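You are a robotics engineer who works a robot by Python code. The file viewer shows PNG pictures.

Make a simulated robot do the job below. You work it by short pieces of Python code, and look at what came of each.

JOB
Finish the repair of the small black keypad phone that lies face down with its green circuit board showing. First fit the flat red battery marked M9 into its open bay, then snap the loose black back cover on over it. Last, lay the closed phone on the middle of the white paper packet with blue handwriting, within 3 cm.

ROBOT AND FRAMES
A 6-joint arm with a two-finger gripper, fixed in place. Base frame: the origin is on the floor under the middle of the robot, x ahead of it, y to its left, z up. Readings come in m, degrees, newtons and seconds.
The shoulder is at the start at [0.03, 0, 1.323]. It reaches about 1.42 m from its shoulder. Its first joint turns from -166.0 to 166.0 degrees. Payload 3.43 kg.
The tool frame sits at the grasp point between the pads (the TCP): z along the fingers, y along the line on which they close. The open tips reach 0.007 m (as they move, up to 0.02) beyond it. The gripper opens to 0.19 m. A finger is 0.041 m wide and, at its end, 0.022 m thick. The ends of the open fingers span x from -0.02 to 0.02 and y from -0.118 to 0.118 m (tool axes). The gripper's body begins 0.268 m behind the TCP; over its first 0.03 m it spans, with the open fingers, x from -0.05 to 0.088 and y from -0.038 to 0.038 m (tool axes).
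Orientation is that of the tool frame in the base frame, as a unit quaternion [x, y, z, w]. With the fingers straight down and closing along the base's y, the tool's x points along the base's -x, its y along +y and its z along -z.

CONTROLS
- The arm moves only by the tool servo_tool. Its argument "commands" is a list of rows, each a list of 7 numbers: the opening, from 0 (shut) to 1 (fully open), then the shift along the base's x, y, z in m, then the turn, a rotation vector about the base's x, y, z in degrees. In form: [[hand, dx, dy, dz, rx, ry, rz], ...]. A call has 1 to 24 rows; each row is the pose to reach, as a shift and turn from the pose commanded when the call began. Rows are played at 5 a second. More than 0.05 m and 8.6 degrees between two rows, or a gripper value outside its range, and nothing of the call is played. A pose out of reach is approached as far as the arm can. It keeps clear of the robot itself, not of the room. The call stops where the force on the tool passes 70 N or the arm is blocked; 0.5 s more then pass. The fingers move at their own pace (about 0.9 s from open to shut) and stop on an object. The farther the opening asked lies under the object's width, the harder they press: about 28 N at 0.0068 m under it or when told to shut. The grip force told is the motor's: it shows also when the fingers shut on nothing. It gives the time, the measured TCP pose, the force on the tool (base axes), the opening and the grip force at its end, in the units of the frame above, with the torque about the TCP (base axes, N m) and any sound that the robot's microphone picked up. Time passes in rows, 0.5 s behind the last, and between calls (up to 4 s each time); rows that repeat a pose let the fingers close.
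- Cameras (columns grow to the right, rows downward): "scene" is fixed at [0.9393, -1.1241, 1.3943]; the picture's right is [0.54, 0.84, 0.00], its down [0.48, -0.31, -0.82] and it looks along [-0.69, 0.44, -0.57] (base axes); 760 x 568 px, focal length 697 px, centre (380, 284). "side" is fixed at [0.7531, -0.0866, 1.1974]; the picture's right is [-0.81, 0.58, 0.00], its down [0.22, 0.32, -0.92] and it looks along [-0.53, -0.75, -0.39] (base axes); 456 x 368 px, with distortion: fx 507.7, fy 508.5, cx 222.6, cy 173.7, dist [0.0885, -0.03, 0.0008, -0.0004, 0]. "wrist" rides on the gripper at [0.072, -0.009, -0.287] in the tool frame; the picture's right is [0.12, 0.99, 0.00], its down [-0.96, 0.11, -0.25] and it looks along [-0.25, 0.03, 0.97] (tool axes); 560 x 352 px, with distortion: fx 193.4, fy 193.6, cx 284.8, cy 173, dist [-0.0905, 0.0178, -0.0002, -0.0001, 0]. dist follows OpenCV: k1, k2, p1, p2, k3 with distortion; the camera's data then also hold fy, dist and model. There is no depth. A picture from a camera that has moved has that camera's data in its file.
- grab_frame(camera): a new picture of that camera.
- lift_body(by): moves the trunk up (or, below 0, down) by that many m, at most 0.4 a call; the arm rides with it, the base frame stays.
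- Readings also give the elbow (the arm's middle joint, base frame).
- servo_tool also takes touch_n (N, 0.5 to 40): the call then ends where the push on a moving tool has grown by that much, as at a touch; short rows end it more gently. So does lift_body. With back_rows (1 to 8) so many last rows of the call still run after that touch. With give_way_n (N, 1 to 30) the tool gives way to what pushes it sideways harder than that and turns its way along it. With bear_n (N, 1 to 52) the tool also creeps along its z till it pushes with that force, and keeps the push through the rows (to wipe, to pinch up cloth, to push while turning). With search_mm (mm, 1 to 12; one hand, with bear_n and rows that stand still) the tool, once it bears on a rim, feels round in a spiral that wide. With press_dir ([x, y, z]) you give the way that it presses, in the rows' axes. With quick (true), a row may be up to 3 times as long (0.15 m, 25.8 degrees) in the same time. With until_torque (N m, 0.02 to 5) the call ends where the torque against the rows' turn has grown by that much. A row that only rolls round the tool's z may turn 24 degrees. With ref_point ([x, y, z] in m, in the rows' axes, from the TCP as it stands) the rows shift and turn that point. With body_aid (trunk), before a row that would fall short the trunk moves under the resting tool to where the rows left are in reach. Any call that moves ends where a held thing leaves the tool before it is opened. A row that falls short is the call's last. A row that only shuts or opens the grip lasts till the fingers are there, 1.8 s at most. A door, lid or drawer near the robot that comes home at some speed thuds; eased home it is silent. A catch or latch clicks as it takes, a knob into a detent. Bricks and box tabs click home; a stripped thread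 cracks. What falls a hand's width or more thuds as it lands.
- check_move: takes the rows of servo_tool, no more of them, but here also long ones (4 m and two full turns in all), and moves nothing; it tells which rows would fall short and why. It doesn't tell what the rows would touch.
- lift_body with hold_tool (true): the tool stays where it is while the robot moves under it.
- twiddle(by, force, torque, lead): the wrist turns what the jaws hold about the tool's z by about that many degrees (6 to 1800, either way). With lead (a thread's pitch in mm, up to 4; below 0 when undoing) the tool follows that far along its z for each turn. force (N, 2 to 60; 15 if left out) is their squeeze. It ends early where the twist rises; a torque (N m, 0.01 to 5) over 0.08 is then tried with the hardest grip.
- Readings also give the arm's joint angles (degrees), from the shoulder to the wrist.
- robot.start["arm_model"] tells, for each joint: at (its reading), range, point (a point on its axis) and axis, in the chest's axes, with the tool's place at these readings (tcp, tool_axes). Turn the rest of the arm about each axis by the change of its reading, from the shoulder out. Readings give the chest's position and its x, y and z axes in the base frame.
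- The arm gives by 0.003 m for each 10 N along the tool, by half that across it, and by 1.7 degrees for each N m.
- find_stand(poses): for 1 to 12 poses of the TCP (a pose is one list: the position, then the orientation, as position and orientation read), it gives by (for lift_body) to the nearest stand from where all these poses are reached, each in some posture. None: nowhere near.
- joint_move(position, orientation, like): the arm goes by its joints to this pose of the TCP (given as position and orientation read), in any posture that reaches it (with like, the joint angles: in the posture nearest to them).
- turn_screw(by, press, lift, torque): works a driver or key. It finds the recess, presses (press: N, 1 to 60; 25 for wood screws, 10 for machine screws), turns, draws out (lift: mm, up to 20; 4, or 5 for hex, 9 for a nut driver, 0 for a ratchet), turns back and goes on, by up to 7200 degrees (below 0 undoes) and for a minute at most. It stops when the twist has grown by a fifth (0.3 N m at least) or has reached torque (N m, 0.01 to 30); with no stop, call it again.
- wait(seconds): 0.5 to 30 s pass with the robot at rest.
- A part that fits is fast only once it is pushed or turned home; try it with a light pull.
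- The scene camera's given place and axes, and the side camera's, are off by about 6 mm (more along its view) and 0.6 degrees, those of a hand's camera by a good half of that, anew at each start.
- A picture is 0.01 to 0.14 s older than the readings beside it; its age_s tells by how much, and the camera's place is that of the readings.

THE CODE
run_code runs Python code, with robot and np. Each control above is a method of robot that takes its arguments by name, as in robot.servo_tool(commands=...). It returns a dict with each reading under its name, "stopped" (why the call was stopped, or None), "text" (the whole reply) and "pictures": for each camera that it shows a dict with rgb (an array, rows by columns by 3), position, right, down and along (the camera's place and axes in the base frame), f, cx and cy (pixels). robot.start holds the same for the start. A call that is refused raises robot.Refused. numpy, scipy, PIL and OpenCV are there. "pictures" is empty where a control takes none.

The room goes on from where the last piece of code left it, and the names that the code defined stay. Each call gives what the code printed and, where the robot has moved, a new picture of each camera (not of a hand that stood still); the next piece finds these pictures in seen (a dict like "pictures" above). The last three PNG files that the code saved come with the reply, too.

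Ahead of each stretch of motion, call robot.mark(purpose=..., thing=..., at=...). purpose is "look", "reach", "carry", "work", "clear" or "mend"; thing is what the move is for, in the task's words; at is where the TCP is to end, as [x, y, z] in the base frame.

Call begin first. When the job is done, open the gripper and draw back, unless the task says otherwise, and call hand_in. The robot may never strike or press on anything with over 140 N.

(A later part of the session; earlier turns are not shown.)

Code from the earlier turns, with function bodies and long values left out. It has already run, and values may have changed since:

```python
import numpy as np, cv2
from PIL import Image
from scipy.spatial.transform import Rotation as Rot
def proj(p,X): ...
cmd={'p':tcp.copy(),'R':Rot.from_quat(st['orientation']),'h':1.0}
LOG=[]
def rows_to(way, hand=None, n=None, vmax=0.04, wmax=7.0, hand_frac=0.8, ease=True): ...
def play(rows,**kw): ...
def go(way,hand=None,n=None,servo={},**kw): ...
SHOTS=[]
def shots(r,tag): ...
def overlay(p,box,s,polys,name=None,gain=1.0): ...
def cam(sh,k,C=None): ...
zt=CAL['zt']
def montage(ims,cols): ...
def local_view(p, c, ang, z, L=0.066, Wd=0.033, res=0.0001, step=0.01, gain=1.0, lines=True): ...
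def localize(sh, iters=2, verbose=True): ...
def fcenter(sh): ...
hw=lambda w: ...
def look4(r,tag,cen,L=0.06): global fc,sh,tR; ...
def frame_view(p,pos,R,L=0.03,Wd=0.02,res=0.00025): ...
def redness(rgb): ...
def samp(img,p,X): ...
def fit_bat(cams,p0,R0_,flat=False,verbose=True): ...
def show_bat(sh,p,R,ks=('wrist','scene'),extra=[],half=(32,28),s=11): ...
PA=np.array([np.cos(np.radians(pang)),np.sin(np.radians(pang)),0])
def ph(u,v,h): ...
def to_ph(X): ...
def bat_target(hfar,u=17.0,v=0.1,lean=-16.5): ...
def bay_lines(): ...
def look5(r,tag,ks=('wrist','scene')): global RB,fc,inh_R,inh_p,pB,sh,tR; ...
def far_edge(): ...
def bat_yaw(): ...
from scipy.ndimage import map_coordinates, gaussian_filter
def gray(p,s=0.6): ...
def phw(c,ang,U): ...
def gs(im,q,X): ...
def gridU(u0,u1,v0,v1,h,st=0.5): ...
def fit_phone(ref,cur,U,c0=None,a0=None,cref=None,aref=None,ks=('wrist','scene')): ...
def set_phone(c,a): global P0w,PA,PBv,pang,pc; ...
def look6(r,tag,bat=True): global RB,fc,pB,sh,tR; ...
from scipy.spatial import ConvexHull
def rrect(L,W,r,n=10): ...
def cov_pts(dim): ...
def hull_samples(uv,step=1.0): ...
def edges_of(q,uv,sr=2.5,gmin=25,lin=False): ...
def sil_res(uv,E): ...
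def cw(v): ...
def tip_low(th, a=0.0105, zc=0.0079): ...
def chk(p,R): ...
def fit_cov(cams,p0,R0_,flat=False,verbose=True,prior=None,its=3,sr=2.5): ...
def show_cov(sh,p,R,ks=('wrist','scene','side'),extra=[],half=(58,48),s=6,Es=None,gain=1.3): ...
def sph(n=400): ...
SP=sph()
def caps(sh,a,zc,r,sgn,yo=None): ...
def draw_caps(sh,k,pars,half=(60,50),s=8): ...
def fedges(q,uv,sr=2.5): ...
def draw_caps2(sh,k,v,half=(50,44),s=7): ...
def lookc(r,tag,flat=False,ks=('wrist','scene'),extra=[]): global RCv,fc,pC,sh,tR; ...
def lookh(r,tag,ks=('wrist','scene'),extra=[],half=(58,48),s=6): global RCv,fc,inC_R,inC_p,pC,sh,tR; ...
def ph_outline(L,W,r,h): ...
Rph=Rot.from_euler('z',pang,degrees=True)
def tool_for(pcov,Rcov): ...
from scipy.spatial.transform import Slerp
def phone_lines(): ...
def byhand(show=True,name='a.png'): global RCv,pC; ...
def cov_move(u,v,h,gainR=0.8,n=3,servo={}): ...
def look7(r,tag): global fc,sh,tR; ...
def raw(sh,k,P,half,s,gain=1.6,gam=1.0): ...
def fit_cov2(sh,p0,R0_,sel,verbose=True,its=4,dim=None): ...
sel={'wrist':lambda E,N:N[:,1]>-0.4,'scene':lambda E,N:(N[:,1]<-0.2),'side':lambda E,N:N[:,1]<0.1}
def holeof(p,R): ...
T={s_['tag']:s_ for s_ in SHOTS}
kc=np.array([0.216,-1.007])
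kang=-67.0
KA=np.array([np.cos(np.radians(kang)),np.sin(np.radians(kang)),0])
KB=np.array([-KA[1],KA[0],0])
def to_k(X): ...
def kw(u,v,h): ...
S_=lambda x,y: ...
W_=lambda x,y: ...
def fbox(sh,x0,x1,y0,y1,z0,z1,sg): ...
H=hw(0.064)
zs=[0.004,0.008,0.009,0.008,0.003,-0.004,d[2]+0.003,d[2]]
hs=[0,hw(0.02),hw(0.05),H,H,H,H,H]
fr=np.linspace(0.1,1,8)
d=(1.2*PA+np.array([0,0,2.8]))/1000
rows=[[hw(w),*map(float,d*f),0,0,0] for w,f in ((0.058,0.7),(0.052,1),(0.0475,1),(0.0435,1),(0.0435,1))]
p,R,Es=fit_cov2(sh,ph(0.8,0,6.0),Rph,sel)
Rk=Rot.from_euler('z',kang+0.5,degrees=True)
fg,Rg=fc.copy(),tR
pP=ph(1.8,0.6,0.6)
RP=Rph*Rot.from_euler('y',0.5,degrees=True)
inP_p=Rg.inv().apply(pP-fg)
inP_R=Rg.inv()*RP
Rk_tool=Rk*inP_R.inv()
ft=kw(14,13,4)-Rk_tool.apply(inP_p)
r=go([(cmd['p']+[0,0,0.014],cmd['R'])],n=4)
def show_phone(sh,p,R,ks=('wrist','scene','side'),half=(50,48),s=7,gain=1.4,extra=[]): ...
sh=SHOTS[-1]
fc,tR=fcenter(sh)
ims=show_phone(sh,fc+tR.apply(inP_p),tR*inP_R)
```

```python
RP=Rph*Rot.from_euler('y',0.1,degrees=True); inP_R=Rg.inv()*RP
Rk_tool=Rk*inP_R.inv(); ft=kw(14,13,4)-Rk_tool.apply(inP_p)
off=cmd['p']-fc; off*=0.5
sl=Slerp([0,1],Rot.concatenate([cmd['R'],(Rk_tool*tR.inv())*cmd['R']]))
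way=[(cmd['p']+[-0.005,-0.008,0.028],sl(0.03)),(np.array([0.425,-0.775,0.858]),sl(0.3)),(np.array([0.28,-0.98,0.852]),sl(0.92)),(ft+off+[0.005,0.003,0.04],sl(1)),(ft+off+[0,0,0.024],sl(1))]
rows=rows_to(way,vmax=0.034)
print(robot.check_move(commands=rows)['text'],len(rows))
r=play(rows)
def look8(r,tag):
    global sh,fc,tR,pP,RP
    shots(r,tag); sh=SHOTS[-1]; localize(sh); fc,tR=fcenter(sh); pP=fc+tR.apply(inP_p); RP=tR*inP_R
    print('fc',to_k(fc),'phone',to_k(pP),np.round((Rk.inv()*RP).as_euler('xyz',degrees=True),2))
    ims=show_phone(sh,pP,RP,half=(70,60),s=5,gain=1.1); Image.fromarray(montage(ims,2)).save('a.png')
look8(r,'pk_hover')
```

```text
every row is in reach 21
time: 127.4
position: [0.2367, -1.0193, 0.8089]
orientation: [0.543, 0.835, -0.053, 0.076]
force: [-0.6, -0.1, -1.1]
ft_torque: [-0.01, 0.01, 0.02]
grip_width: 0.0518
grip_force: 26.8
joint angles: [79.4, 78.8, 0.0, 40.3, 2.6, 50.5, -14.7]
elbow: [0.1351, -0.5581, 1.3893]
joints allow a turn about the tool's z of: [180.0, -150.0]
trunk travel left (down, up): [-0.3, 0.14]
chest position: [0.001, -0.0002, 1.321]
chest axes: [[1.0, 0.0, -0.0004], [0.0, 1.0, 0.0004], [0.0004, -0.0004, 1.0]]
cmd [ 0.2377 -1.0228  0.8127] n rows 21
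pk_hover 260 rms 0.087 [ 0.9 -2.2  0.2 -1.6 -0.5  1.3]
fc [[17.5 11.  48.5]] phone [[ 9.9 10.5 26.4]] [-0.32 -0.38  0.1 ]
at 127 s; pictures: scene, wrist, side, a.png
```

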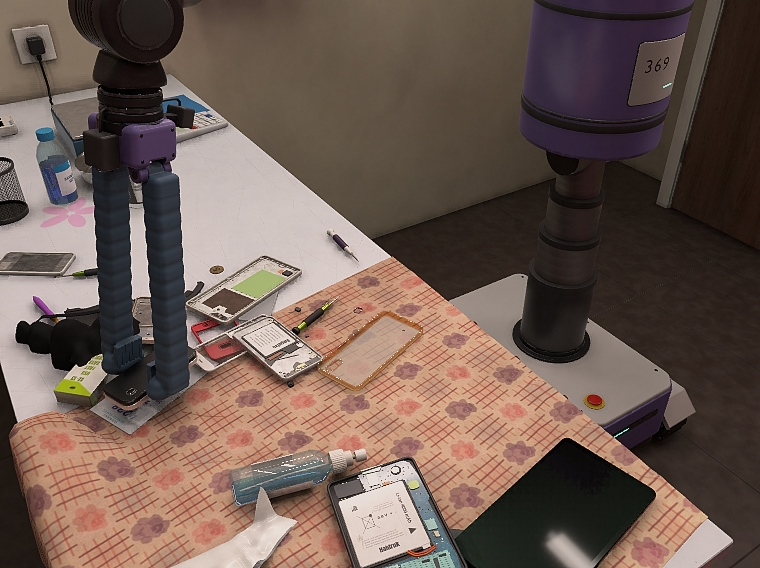

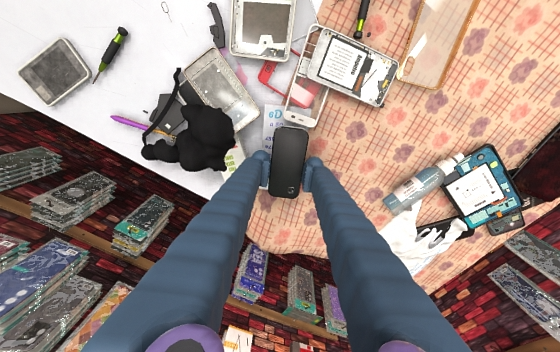

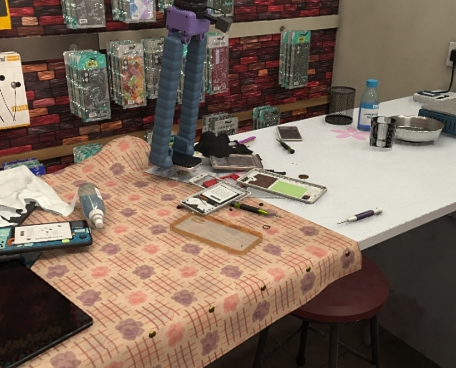

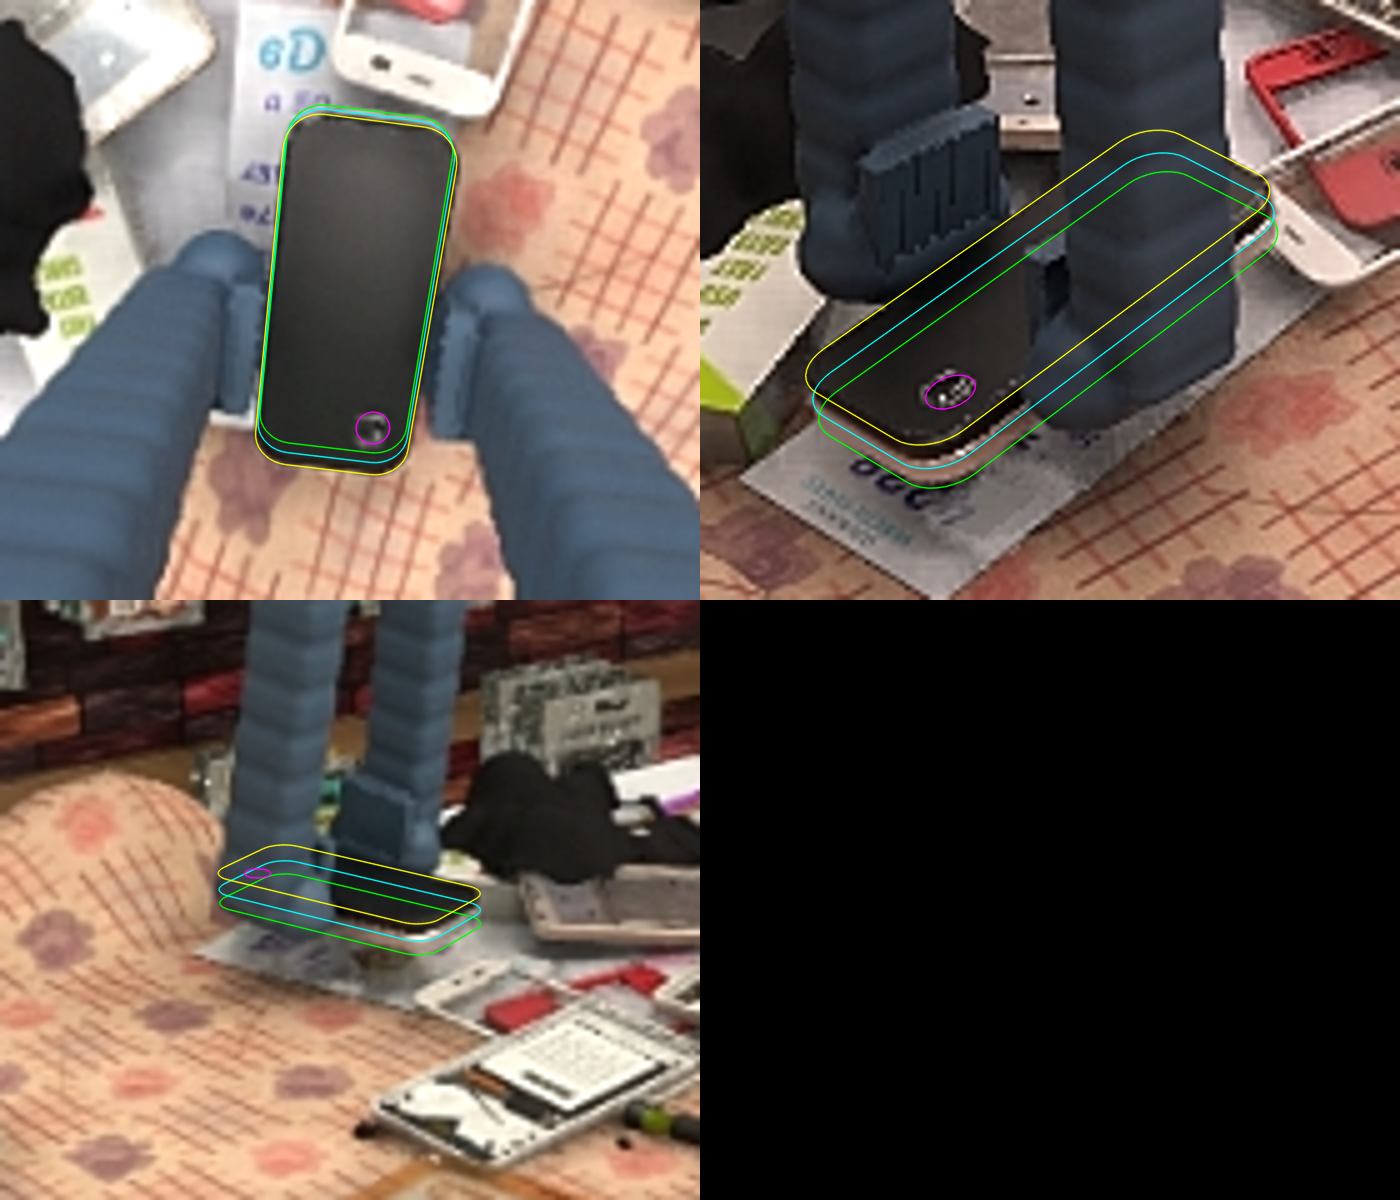

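```python
qw2=cam(sh,'wrist'); o=rrect(117,50.6,11)
def foot(u,v,h): return kw(u,v,h)+Rk.apply(np.c_[o,np.zeros(len(o))]/1000)
ims=[]
for q,hh in ((qw2,12),(cam(T['cov_lift'],'wrist'),12),(cam(T['cov_press'],'scene'),12),(cam(T['cov_press'],'scene'),20.3)):
    im=local_view(q,kc,kang,zt+hh/1000,L=0.1,Wd=0.08,res=0.0003,step=0.02,gain=1.0)
    def px(U): return np.round(np.c_[(U[:,0]+100)/0.3,(80-U[:,1])/0.3]).astype(np.int32)
    cv2.polylines(im,[px(to_k(foot(14,13,0)))],True,(0,200,0),1,cv2.LINE_AA)
    f=kw(14,13,3.5)-Rk_tool.apply(inP_p)
    for sg in (1,-1):
        y=sg*(0.028+0.015); X=f+Rk_tool.apply(np.r_[SP*0.015+[0.0127,y,0.0044],SP*0.015+[-0.0127,y,0.0044]]); U=to_k(X); U=U[U[:,2]<21][:,:2]
        cv2.polylines(im,[px(U[ConvexHull(U).vertices])],True,(255,0,0),1,cv2.LINE_AA)
    ims.append(im)
Image.fromarray(montage(ims,2)).save('a.png')
```

```text
at 127 s; pictures: a.png
```

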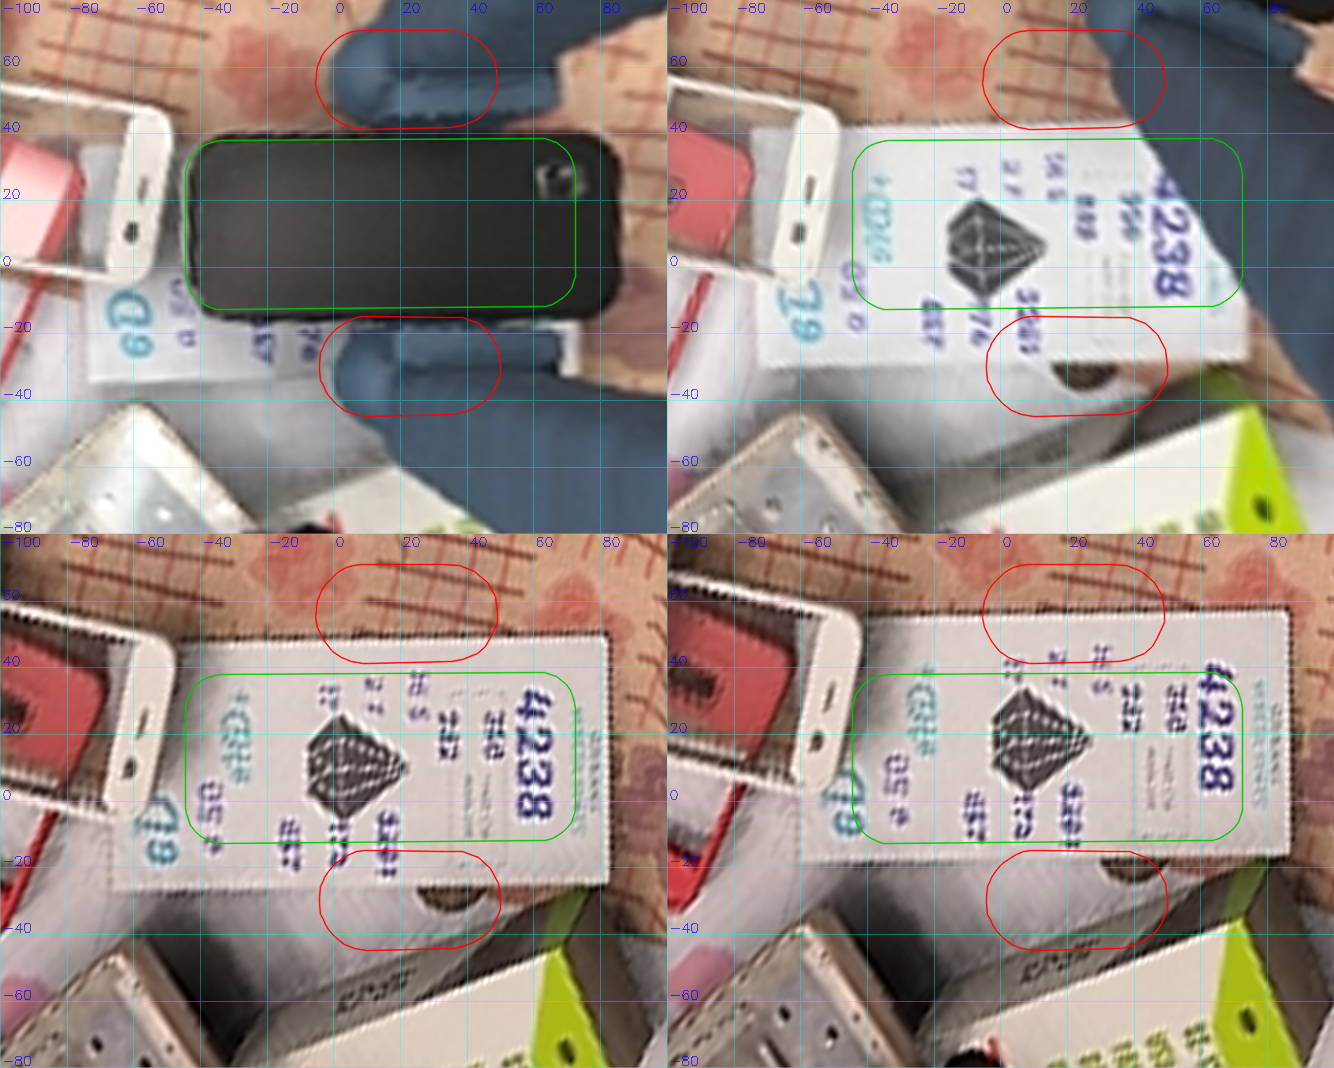

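```python
d=kw(15.5,12.8,16)-pP
dR=Rot.from_rotvec(0.8*(Rk*RP.inv()).as_rotvec())
r=go([(cmd['p']+d*[0.8,0.8,0.45],dR*cmd['R']),(cmd['p']+d,dR*cmd['R'])],n=4)
look8(r,'pk_near')
```

```text
time: 128.6
position: [0.2408, -1.0238, 0.8005]
orientation: [0.544, 0.834, -0.048, 0.075]
force: [-0.1, 0.5, -0.3]
ft_torque: [0.01, -0.05, -0.01]
grip_width: 0.0518
grip_force: 26.5
joint angles: [79.3, 81.0, 0.0, 36.2, 2.9, 52.7, -14.6]
elbow: [0.1363, -0.5595, 1.3656]
joints allow a turn about the tool's z of: [180.0, -150.0]
trunk travel left (down, up): [-0.3, 0.14]
chest position: [0.0009, 0.0001, 1.321]
chest axes: [[1.0, 0.0, -0.0003], [0.0, 1.0, 0.0002], [0.0003, -0.0002, 1.0]]
cmd [ 0.2421 -1.027   0.8023] n rows 4
pk_near 246 rms 0.078 [ 0.4 -1.8 -0.4  0.4 -1.  -0.5]
fc [[23.1 14.  39. ]] phone [[15.4 13.6 17. ]] [ 0.1  -0.09  0.09]
at 129 s; pictures: scene, wrist, side, a.png
```

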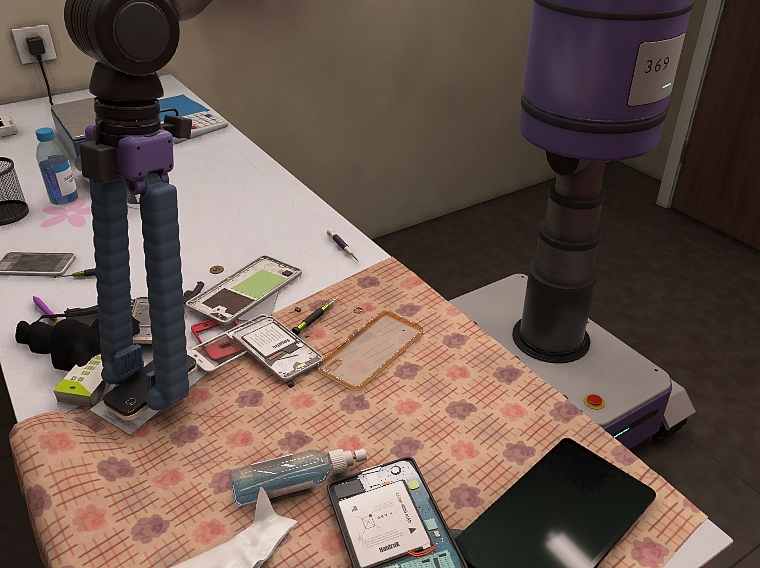

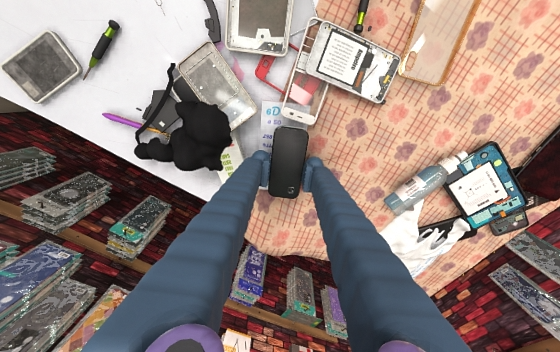

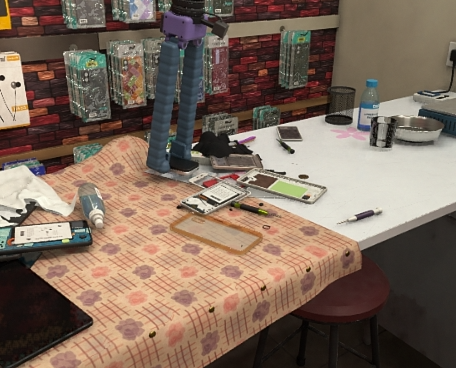

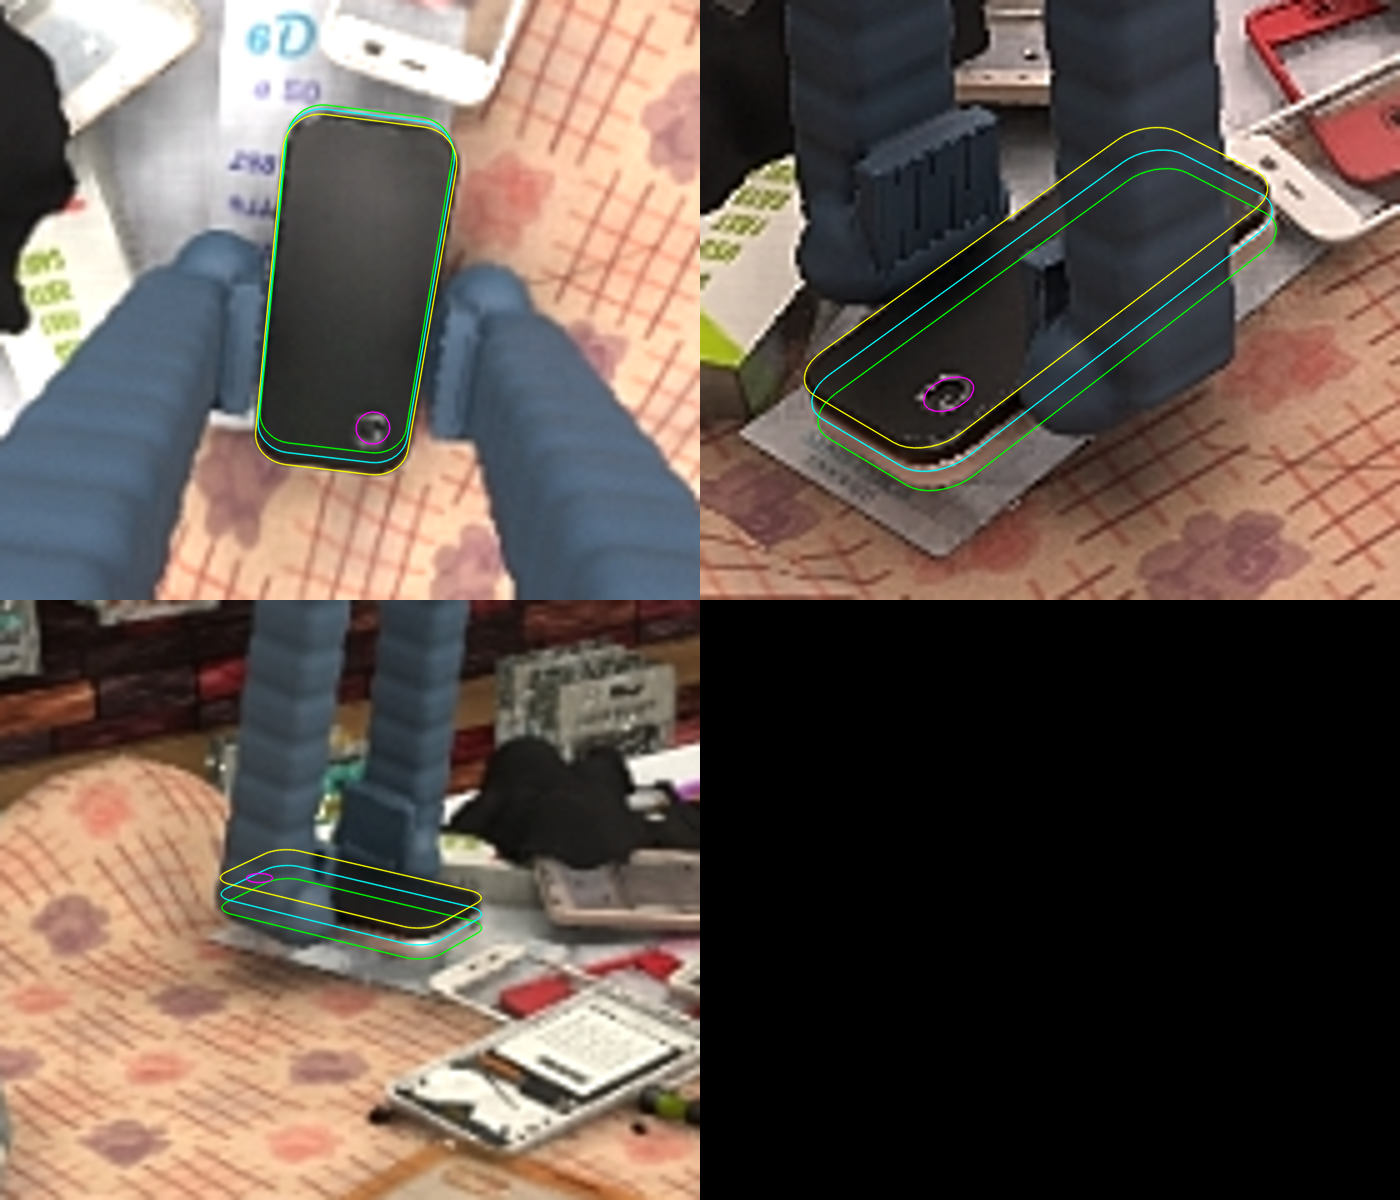

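```python
d=(-0.8*KA-1.0*KB+np.array([0,0,-16.5]))/1000
r=go([(cmd['p']+d,cmd['R'])],n=8,ease=False,servo=dict(touch_n=2.5))
look8(r,'pk_down')
```

```text
time: 130.9
position: [0.2408, -1.0256, 0.7862]
orientation: [0.544, 0.834, -0.049, 0.075]
force: [-0.1, 0.1, 0.7]
ft_torque: [0.02, 0.02, 0.0]
grip_width: 0.0518
grip_force: 27.1
joint angles: [79.3, 82.3, 0.0, 35.3, 2.9, 52.4, -14.6]
elbow: [0.137, -0.5622, 1.3543]
joints allow a turn about the tool's z of: [180.0, -150.0]
trunk travel left (down, up): [-0.3, 0.14]
chest position: [0.0009, 0.0001, 1.321]
chest axes: [[1.0, 0.0, -0.0003], [0.0, 1.0, 0.0002], [0.0003, -0.0002, 1.0]]
stopped in row 8: the force on the tool changed by as much as was asked; the commanded pose now lies on the row's line, as far along as the tool got
cmd [ 0.2408 -1.0256  0.7862] n rows 8
pk_down 237 rms 0.082 [ 0.9 -1.1  0.1 -1.1 -0.1 -0.4]
fc [[22.8 14.  24.3]] phone [[15.1 13.6  2.3]] [ 0.05 -0.08  0.1 ]
at 131 s; pictures: scene, wrist, side, a.png
```

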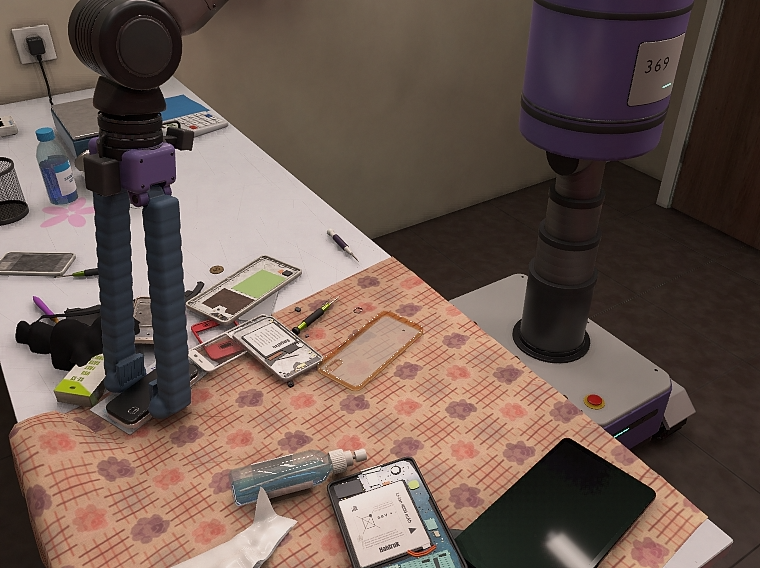

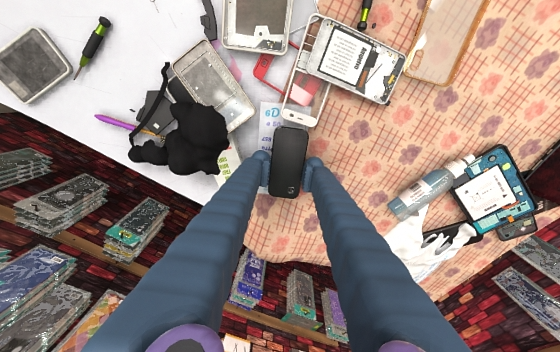

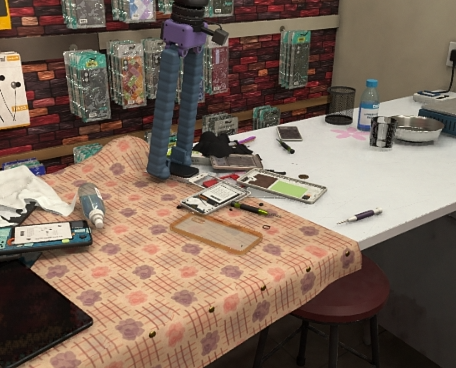

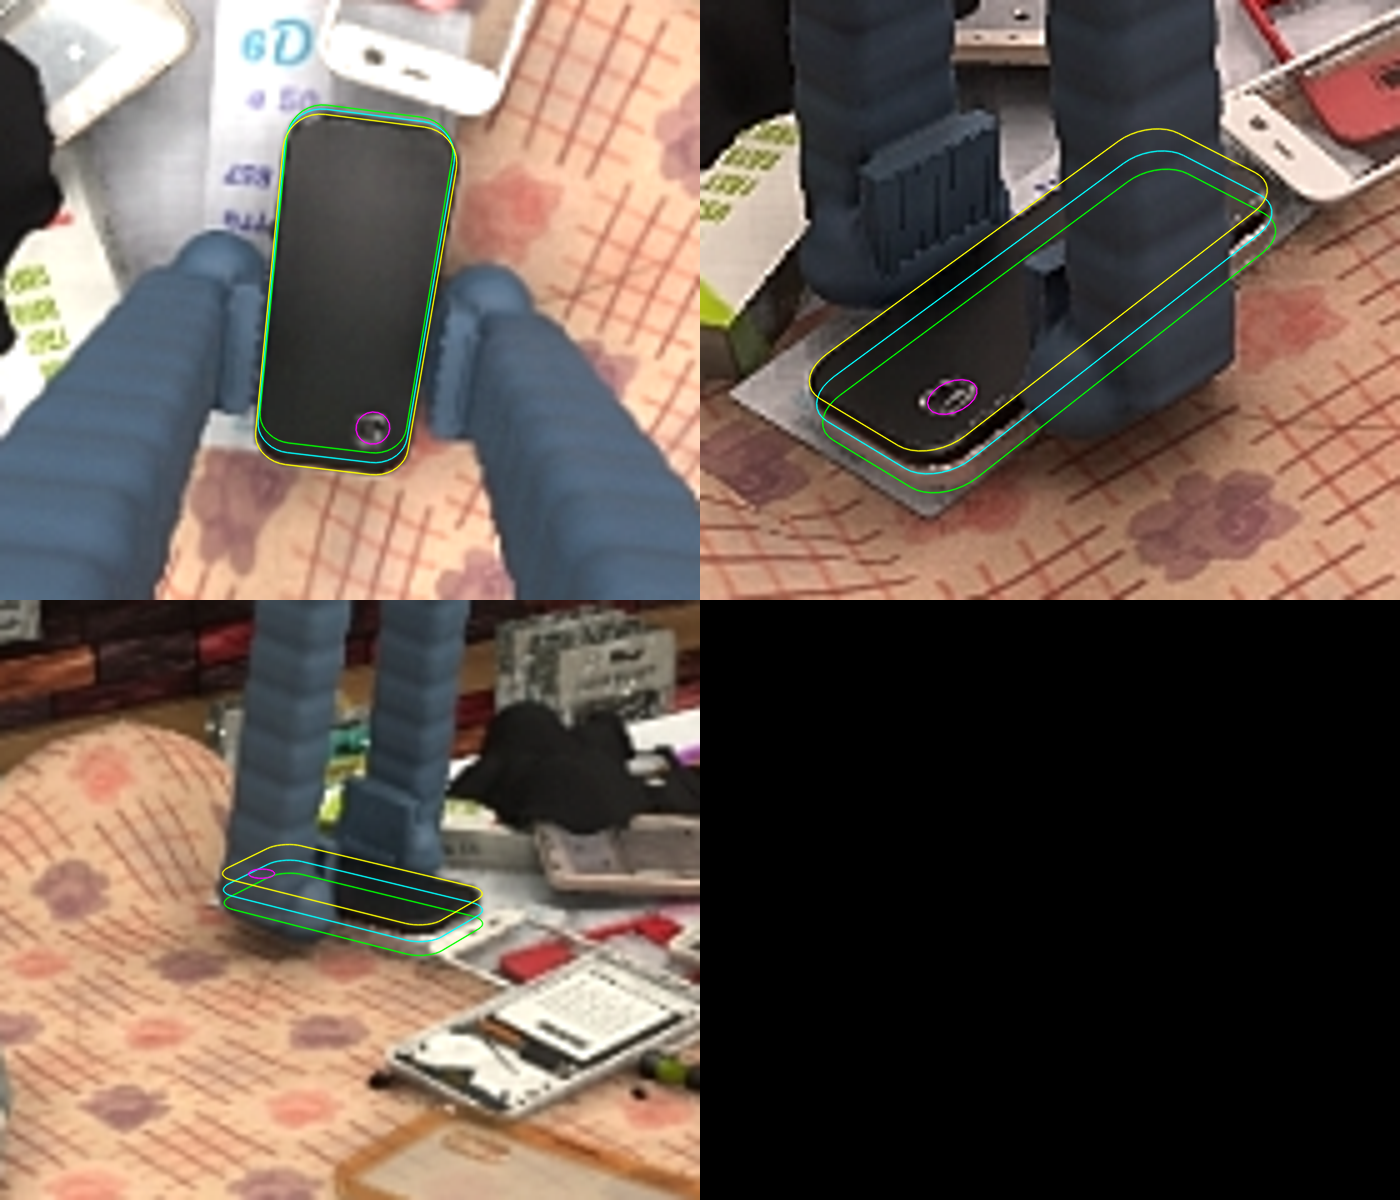

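```python
end=cmd['p']+np.array([0.0,0.075,0.16])
robot.mark(purpose="clear",thing="closed black keypad phone",at=[float(x) for x in end])
h=hw(0.058)
rows=[[hw(0.054),0,0,0,0,0,0],[h,0,0,0,0,0,0],[h,0,0,0.002,0,0,0],[h,0,0,0.010,0,0,0],[h,0,0,0.024,0,0,0],[h,0,0.002,0.045,0,0,0],[0.36,0,0.010,0.072,0,0,0],[0.45,0,0.024,0.100,0,0,0],[0.55,0,0.042,0.126,0,0,0],[0.6,0,0.059,0.146,0,0,0],[0.6,0,0.071,0.157,0,0,0],[0.6,0,0.075,0.16,0,0,0]]
print(robot.check_move(commands=rows)['text'])
r=play(rows)
shots(r,'final'); sh=SHOTS[-1]; localize(sh); fc,tR=fcenter(sh)
ims=show_phone(sh,pP,RP,half=(70,60),s=5,gain=1.1); ims.append(raw(sh,'scene',pP,(70,60),5,1.2,0.8)[0]); Image.fromarray(montage(ims,2)).save('a.png')
Image.fromarray(montage([local_view(cam(sh,k),kc,kang,zt+h_,L=0.1,Wd=0.08,res=0.0003,step=0.02,gain=1.0) for h_ in (0.0023,0.0166) for k in ('wrist','scene')],2)).save('b.png')
```

```text
every row is in reach
time: 134.2
position: [0.2398, -0.9502, 0.946]
orientation: [0.544, 0.834, -0.048, 0.075]
force: [0.1, 0.3, 0.7]
ft_torque: [-0.01, 0.02, 0.0]
grip_width: 0.1134
grip_force: 0.0
joint angles: [78.5, 60.9, 0.0, 63.2, 3.2, 45.9, -14.2]
elbow: [0.1324, -0.5117, 1.5593]
joints allow a turn about the tool's z of: [180.0, -150.0]
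trunk travel left (down, up): [-0.3, 0.14]
chest position: [0.0009, 0.0001, 1.321]
chest axes: [[1.0, 0.0, -0.0003], [0.0, 1.0, 0.0002], [0.0003, -0.0002, 1.0]]
cmd [ 0.2408 -0.9506  0.9462] n rows 12
final 407 rms 0.097 [ 2.5 -1.3  0.2 -1.7 -0.6 -1.3]
at 134 s; pictures: scene, wrist, side, a.png, b.png
```

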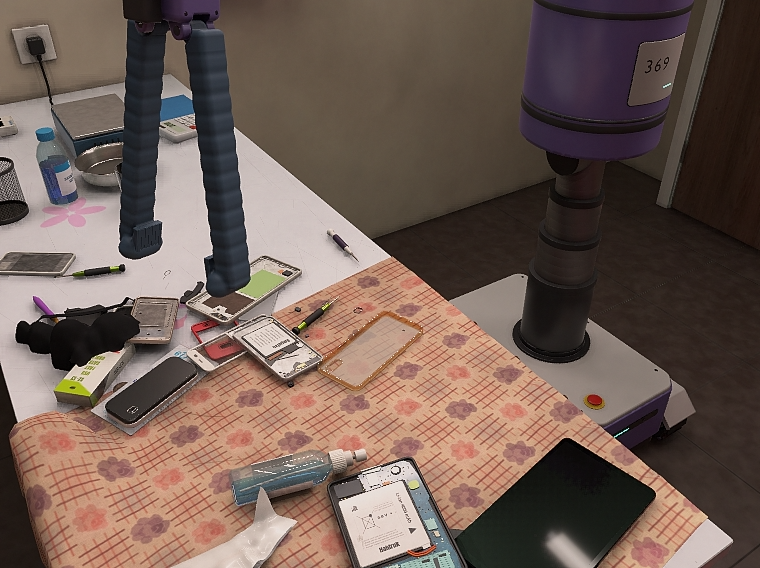

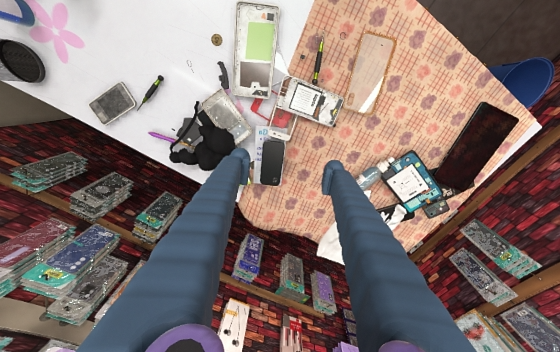

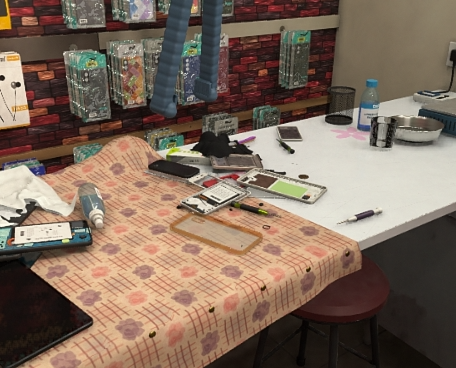

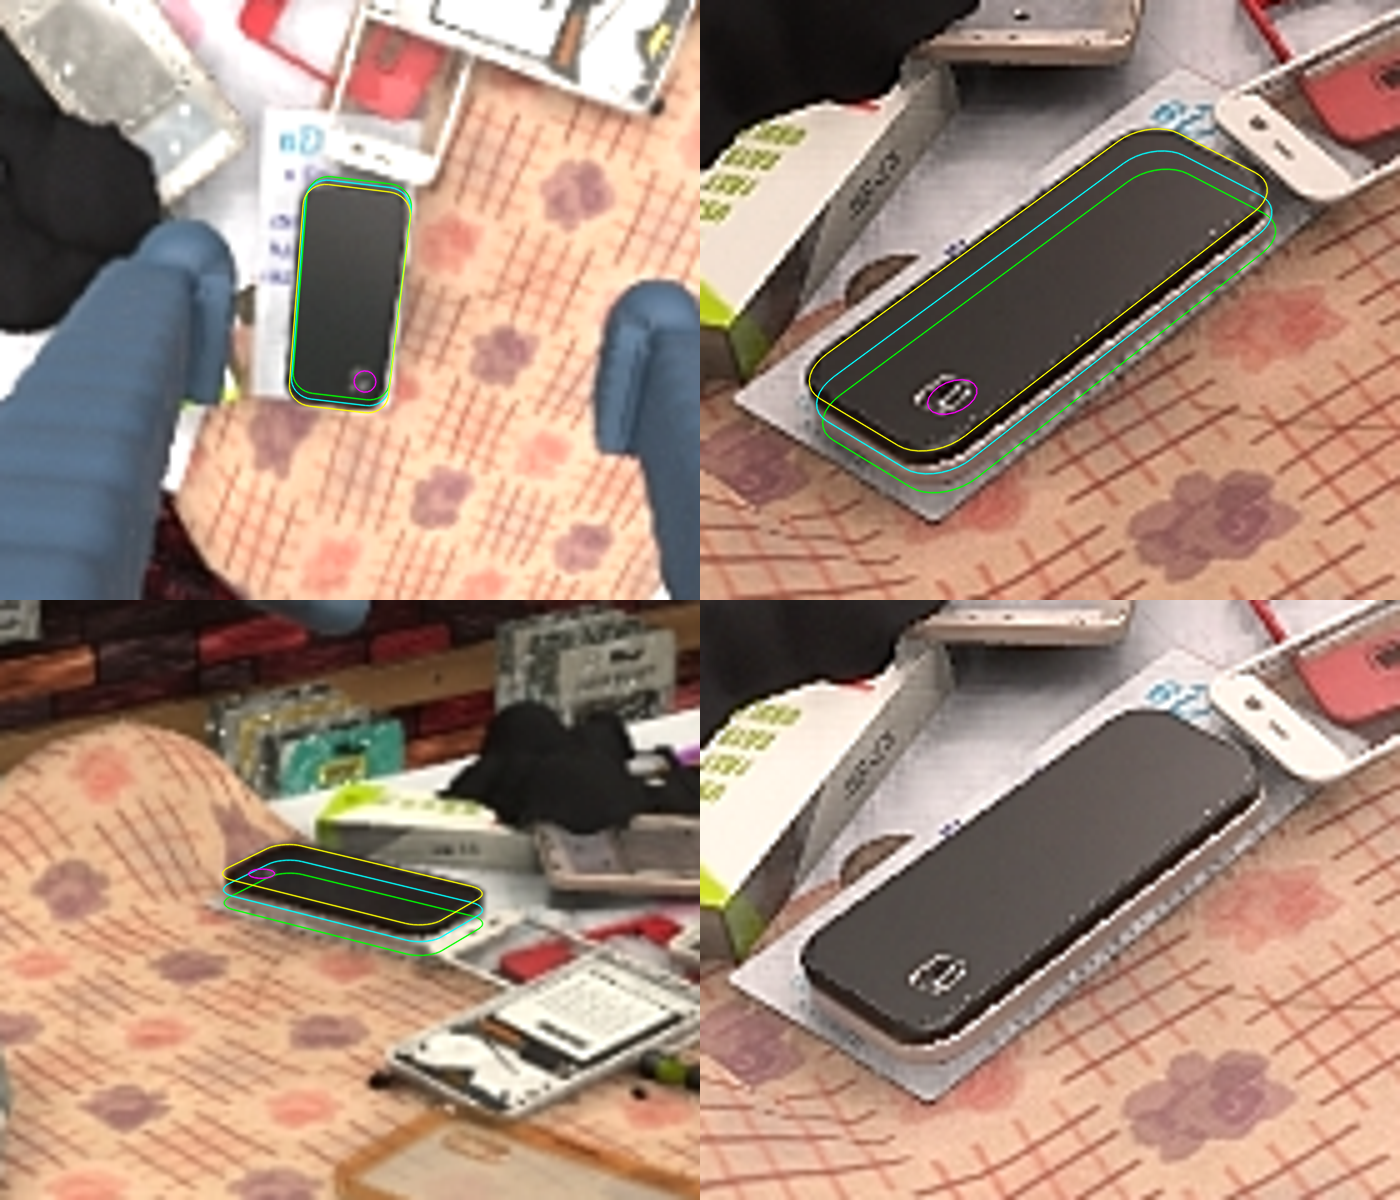

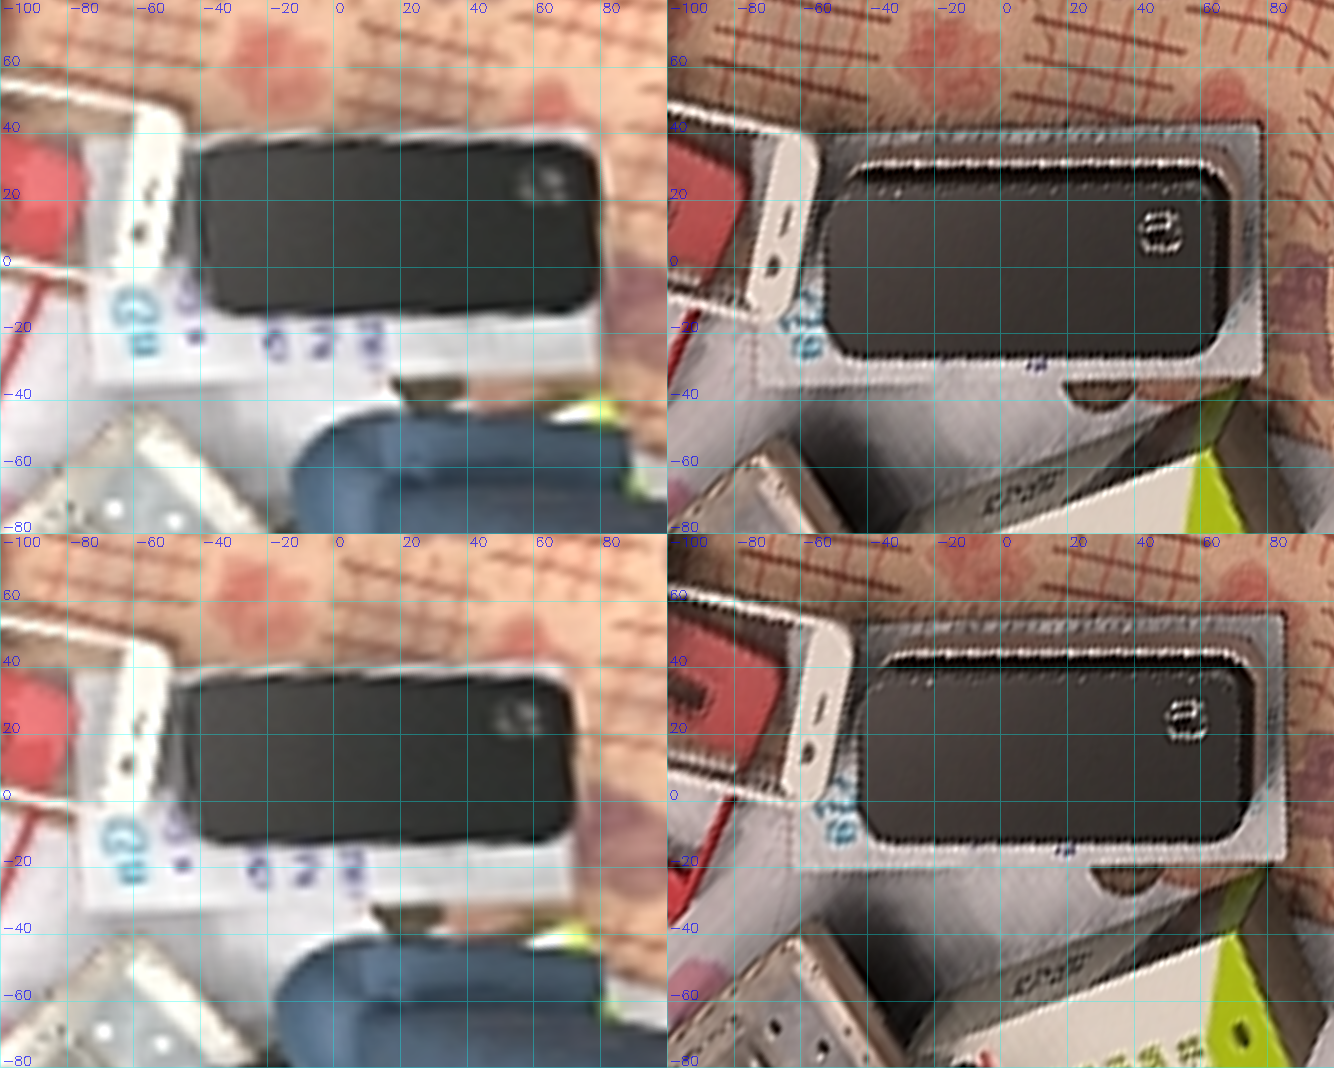

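```python
a=np.asarray(SHOTS[0]['pics']['scene']['rgb']).astype(float); b=np.asarray(sh['pics']['scene']['rgb']).astype(float)
b2=b*(np.median(a,axis=(0,1))/np.median(b,axis=(0,1)))
d=np.clip(np.abs(gaussian_filter(a,(0.7,0.7,0))-gaussian_filter(b2,(0.7,0.7,0)))*3,0,255)
Image.fromarray(montage([a.astype(np.uint8),b.astype(np.uint8),d.astype(np.uint8)],2)).save('a.png')
print('phone-packet distance mm',np.hypot(14-2,12.3-3.7))
print('max force read',max(np.linalg.norm(r_['force']) for r_ in LOG))
print([ (r_['time'],l) for r_ in LOG for l in r_['text'].split('\n') if 'heard' in l])
```

```text
phone-packet distance mm 14.763468427168462
max force read 17.06282508847817
[(117.5, 'heard: snap')]
at 134 s; pictures: a.png
```

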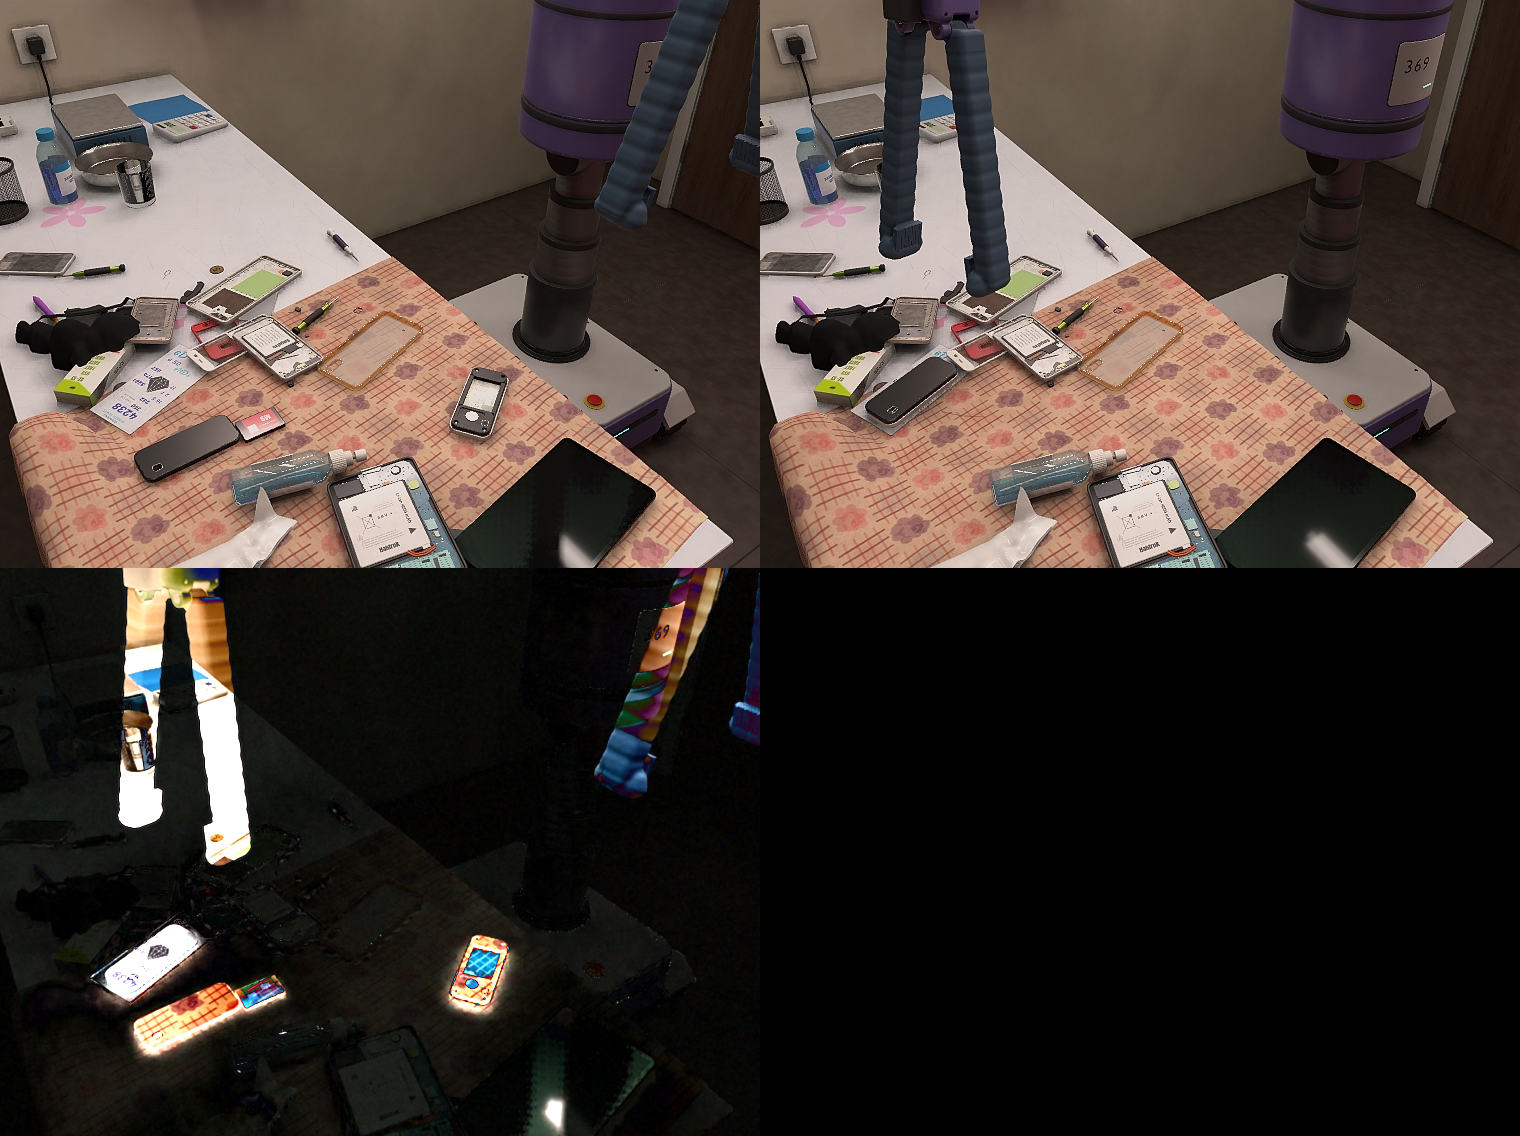

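Request:
hand_in()

```text
Handed in.
```

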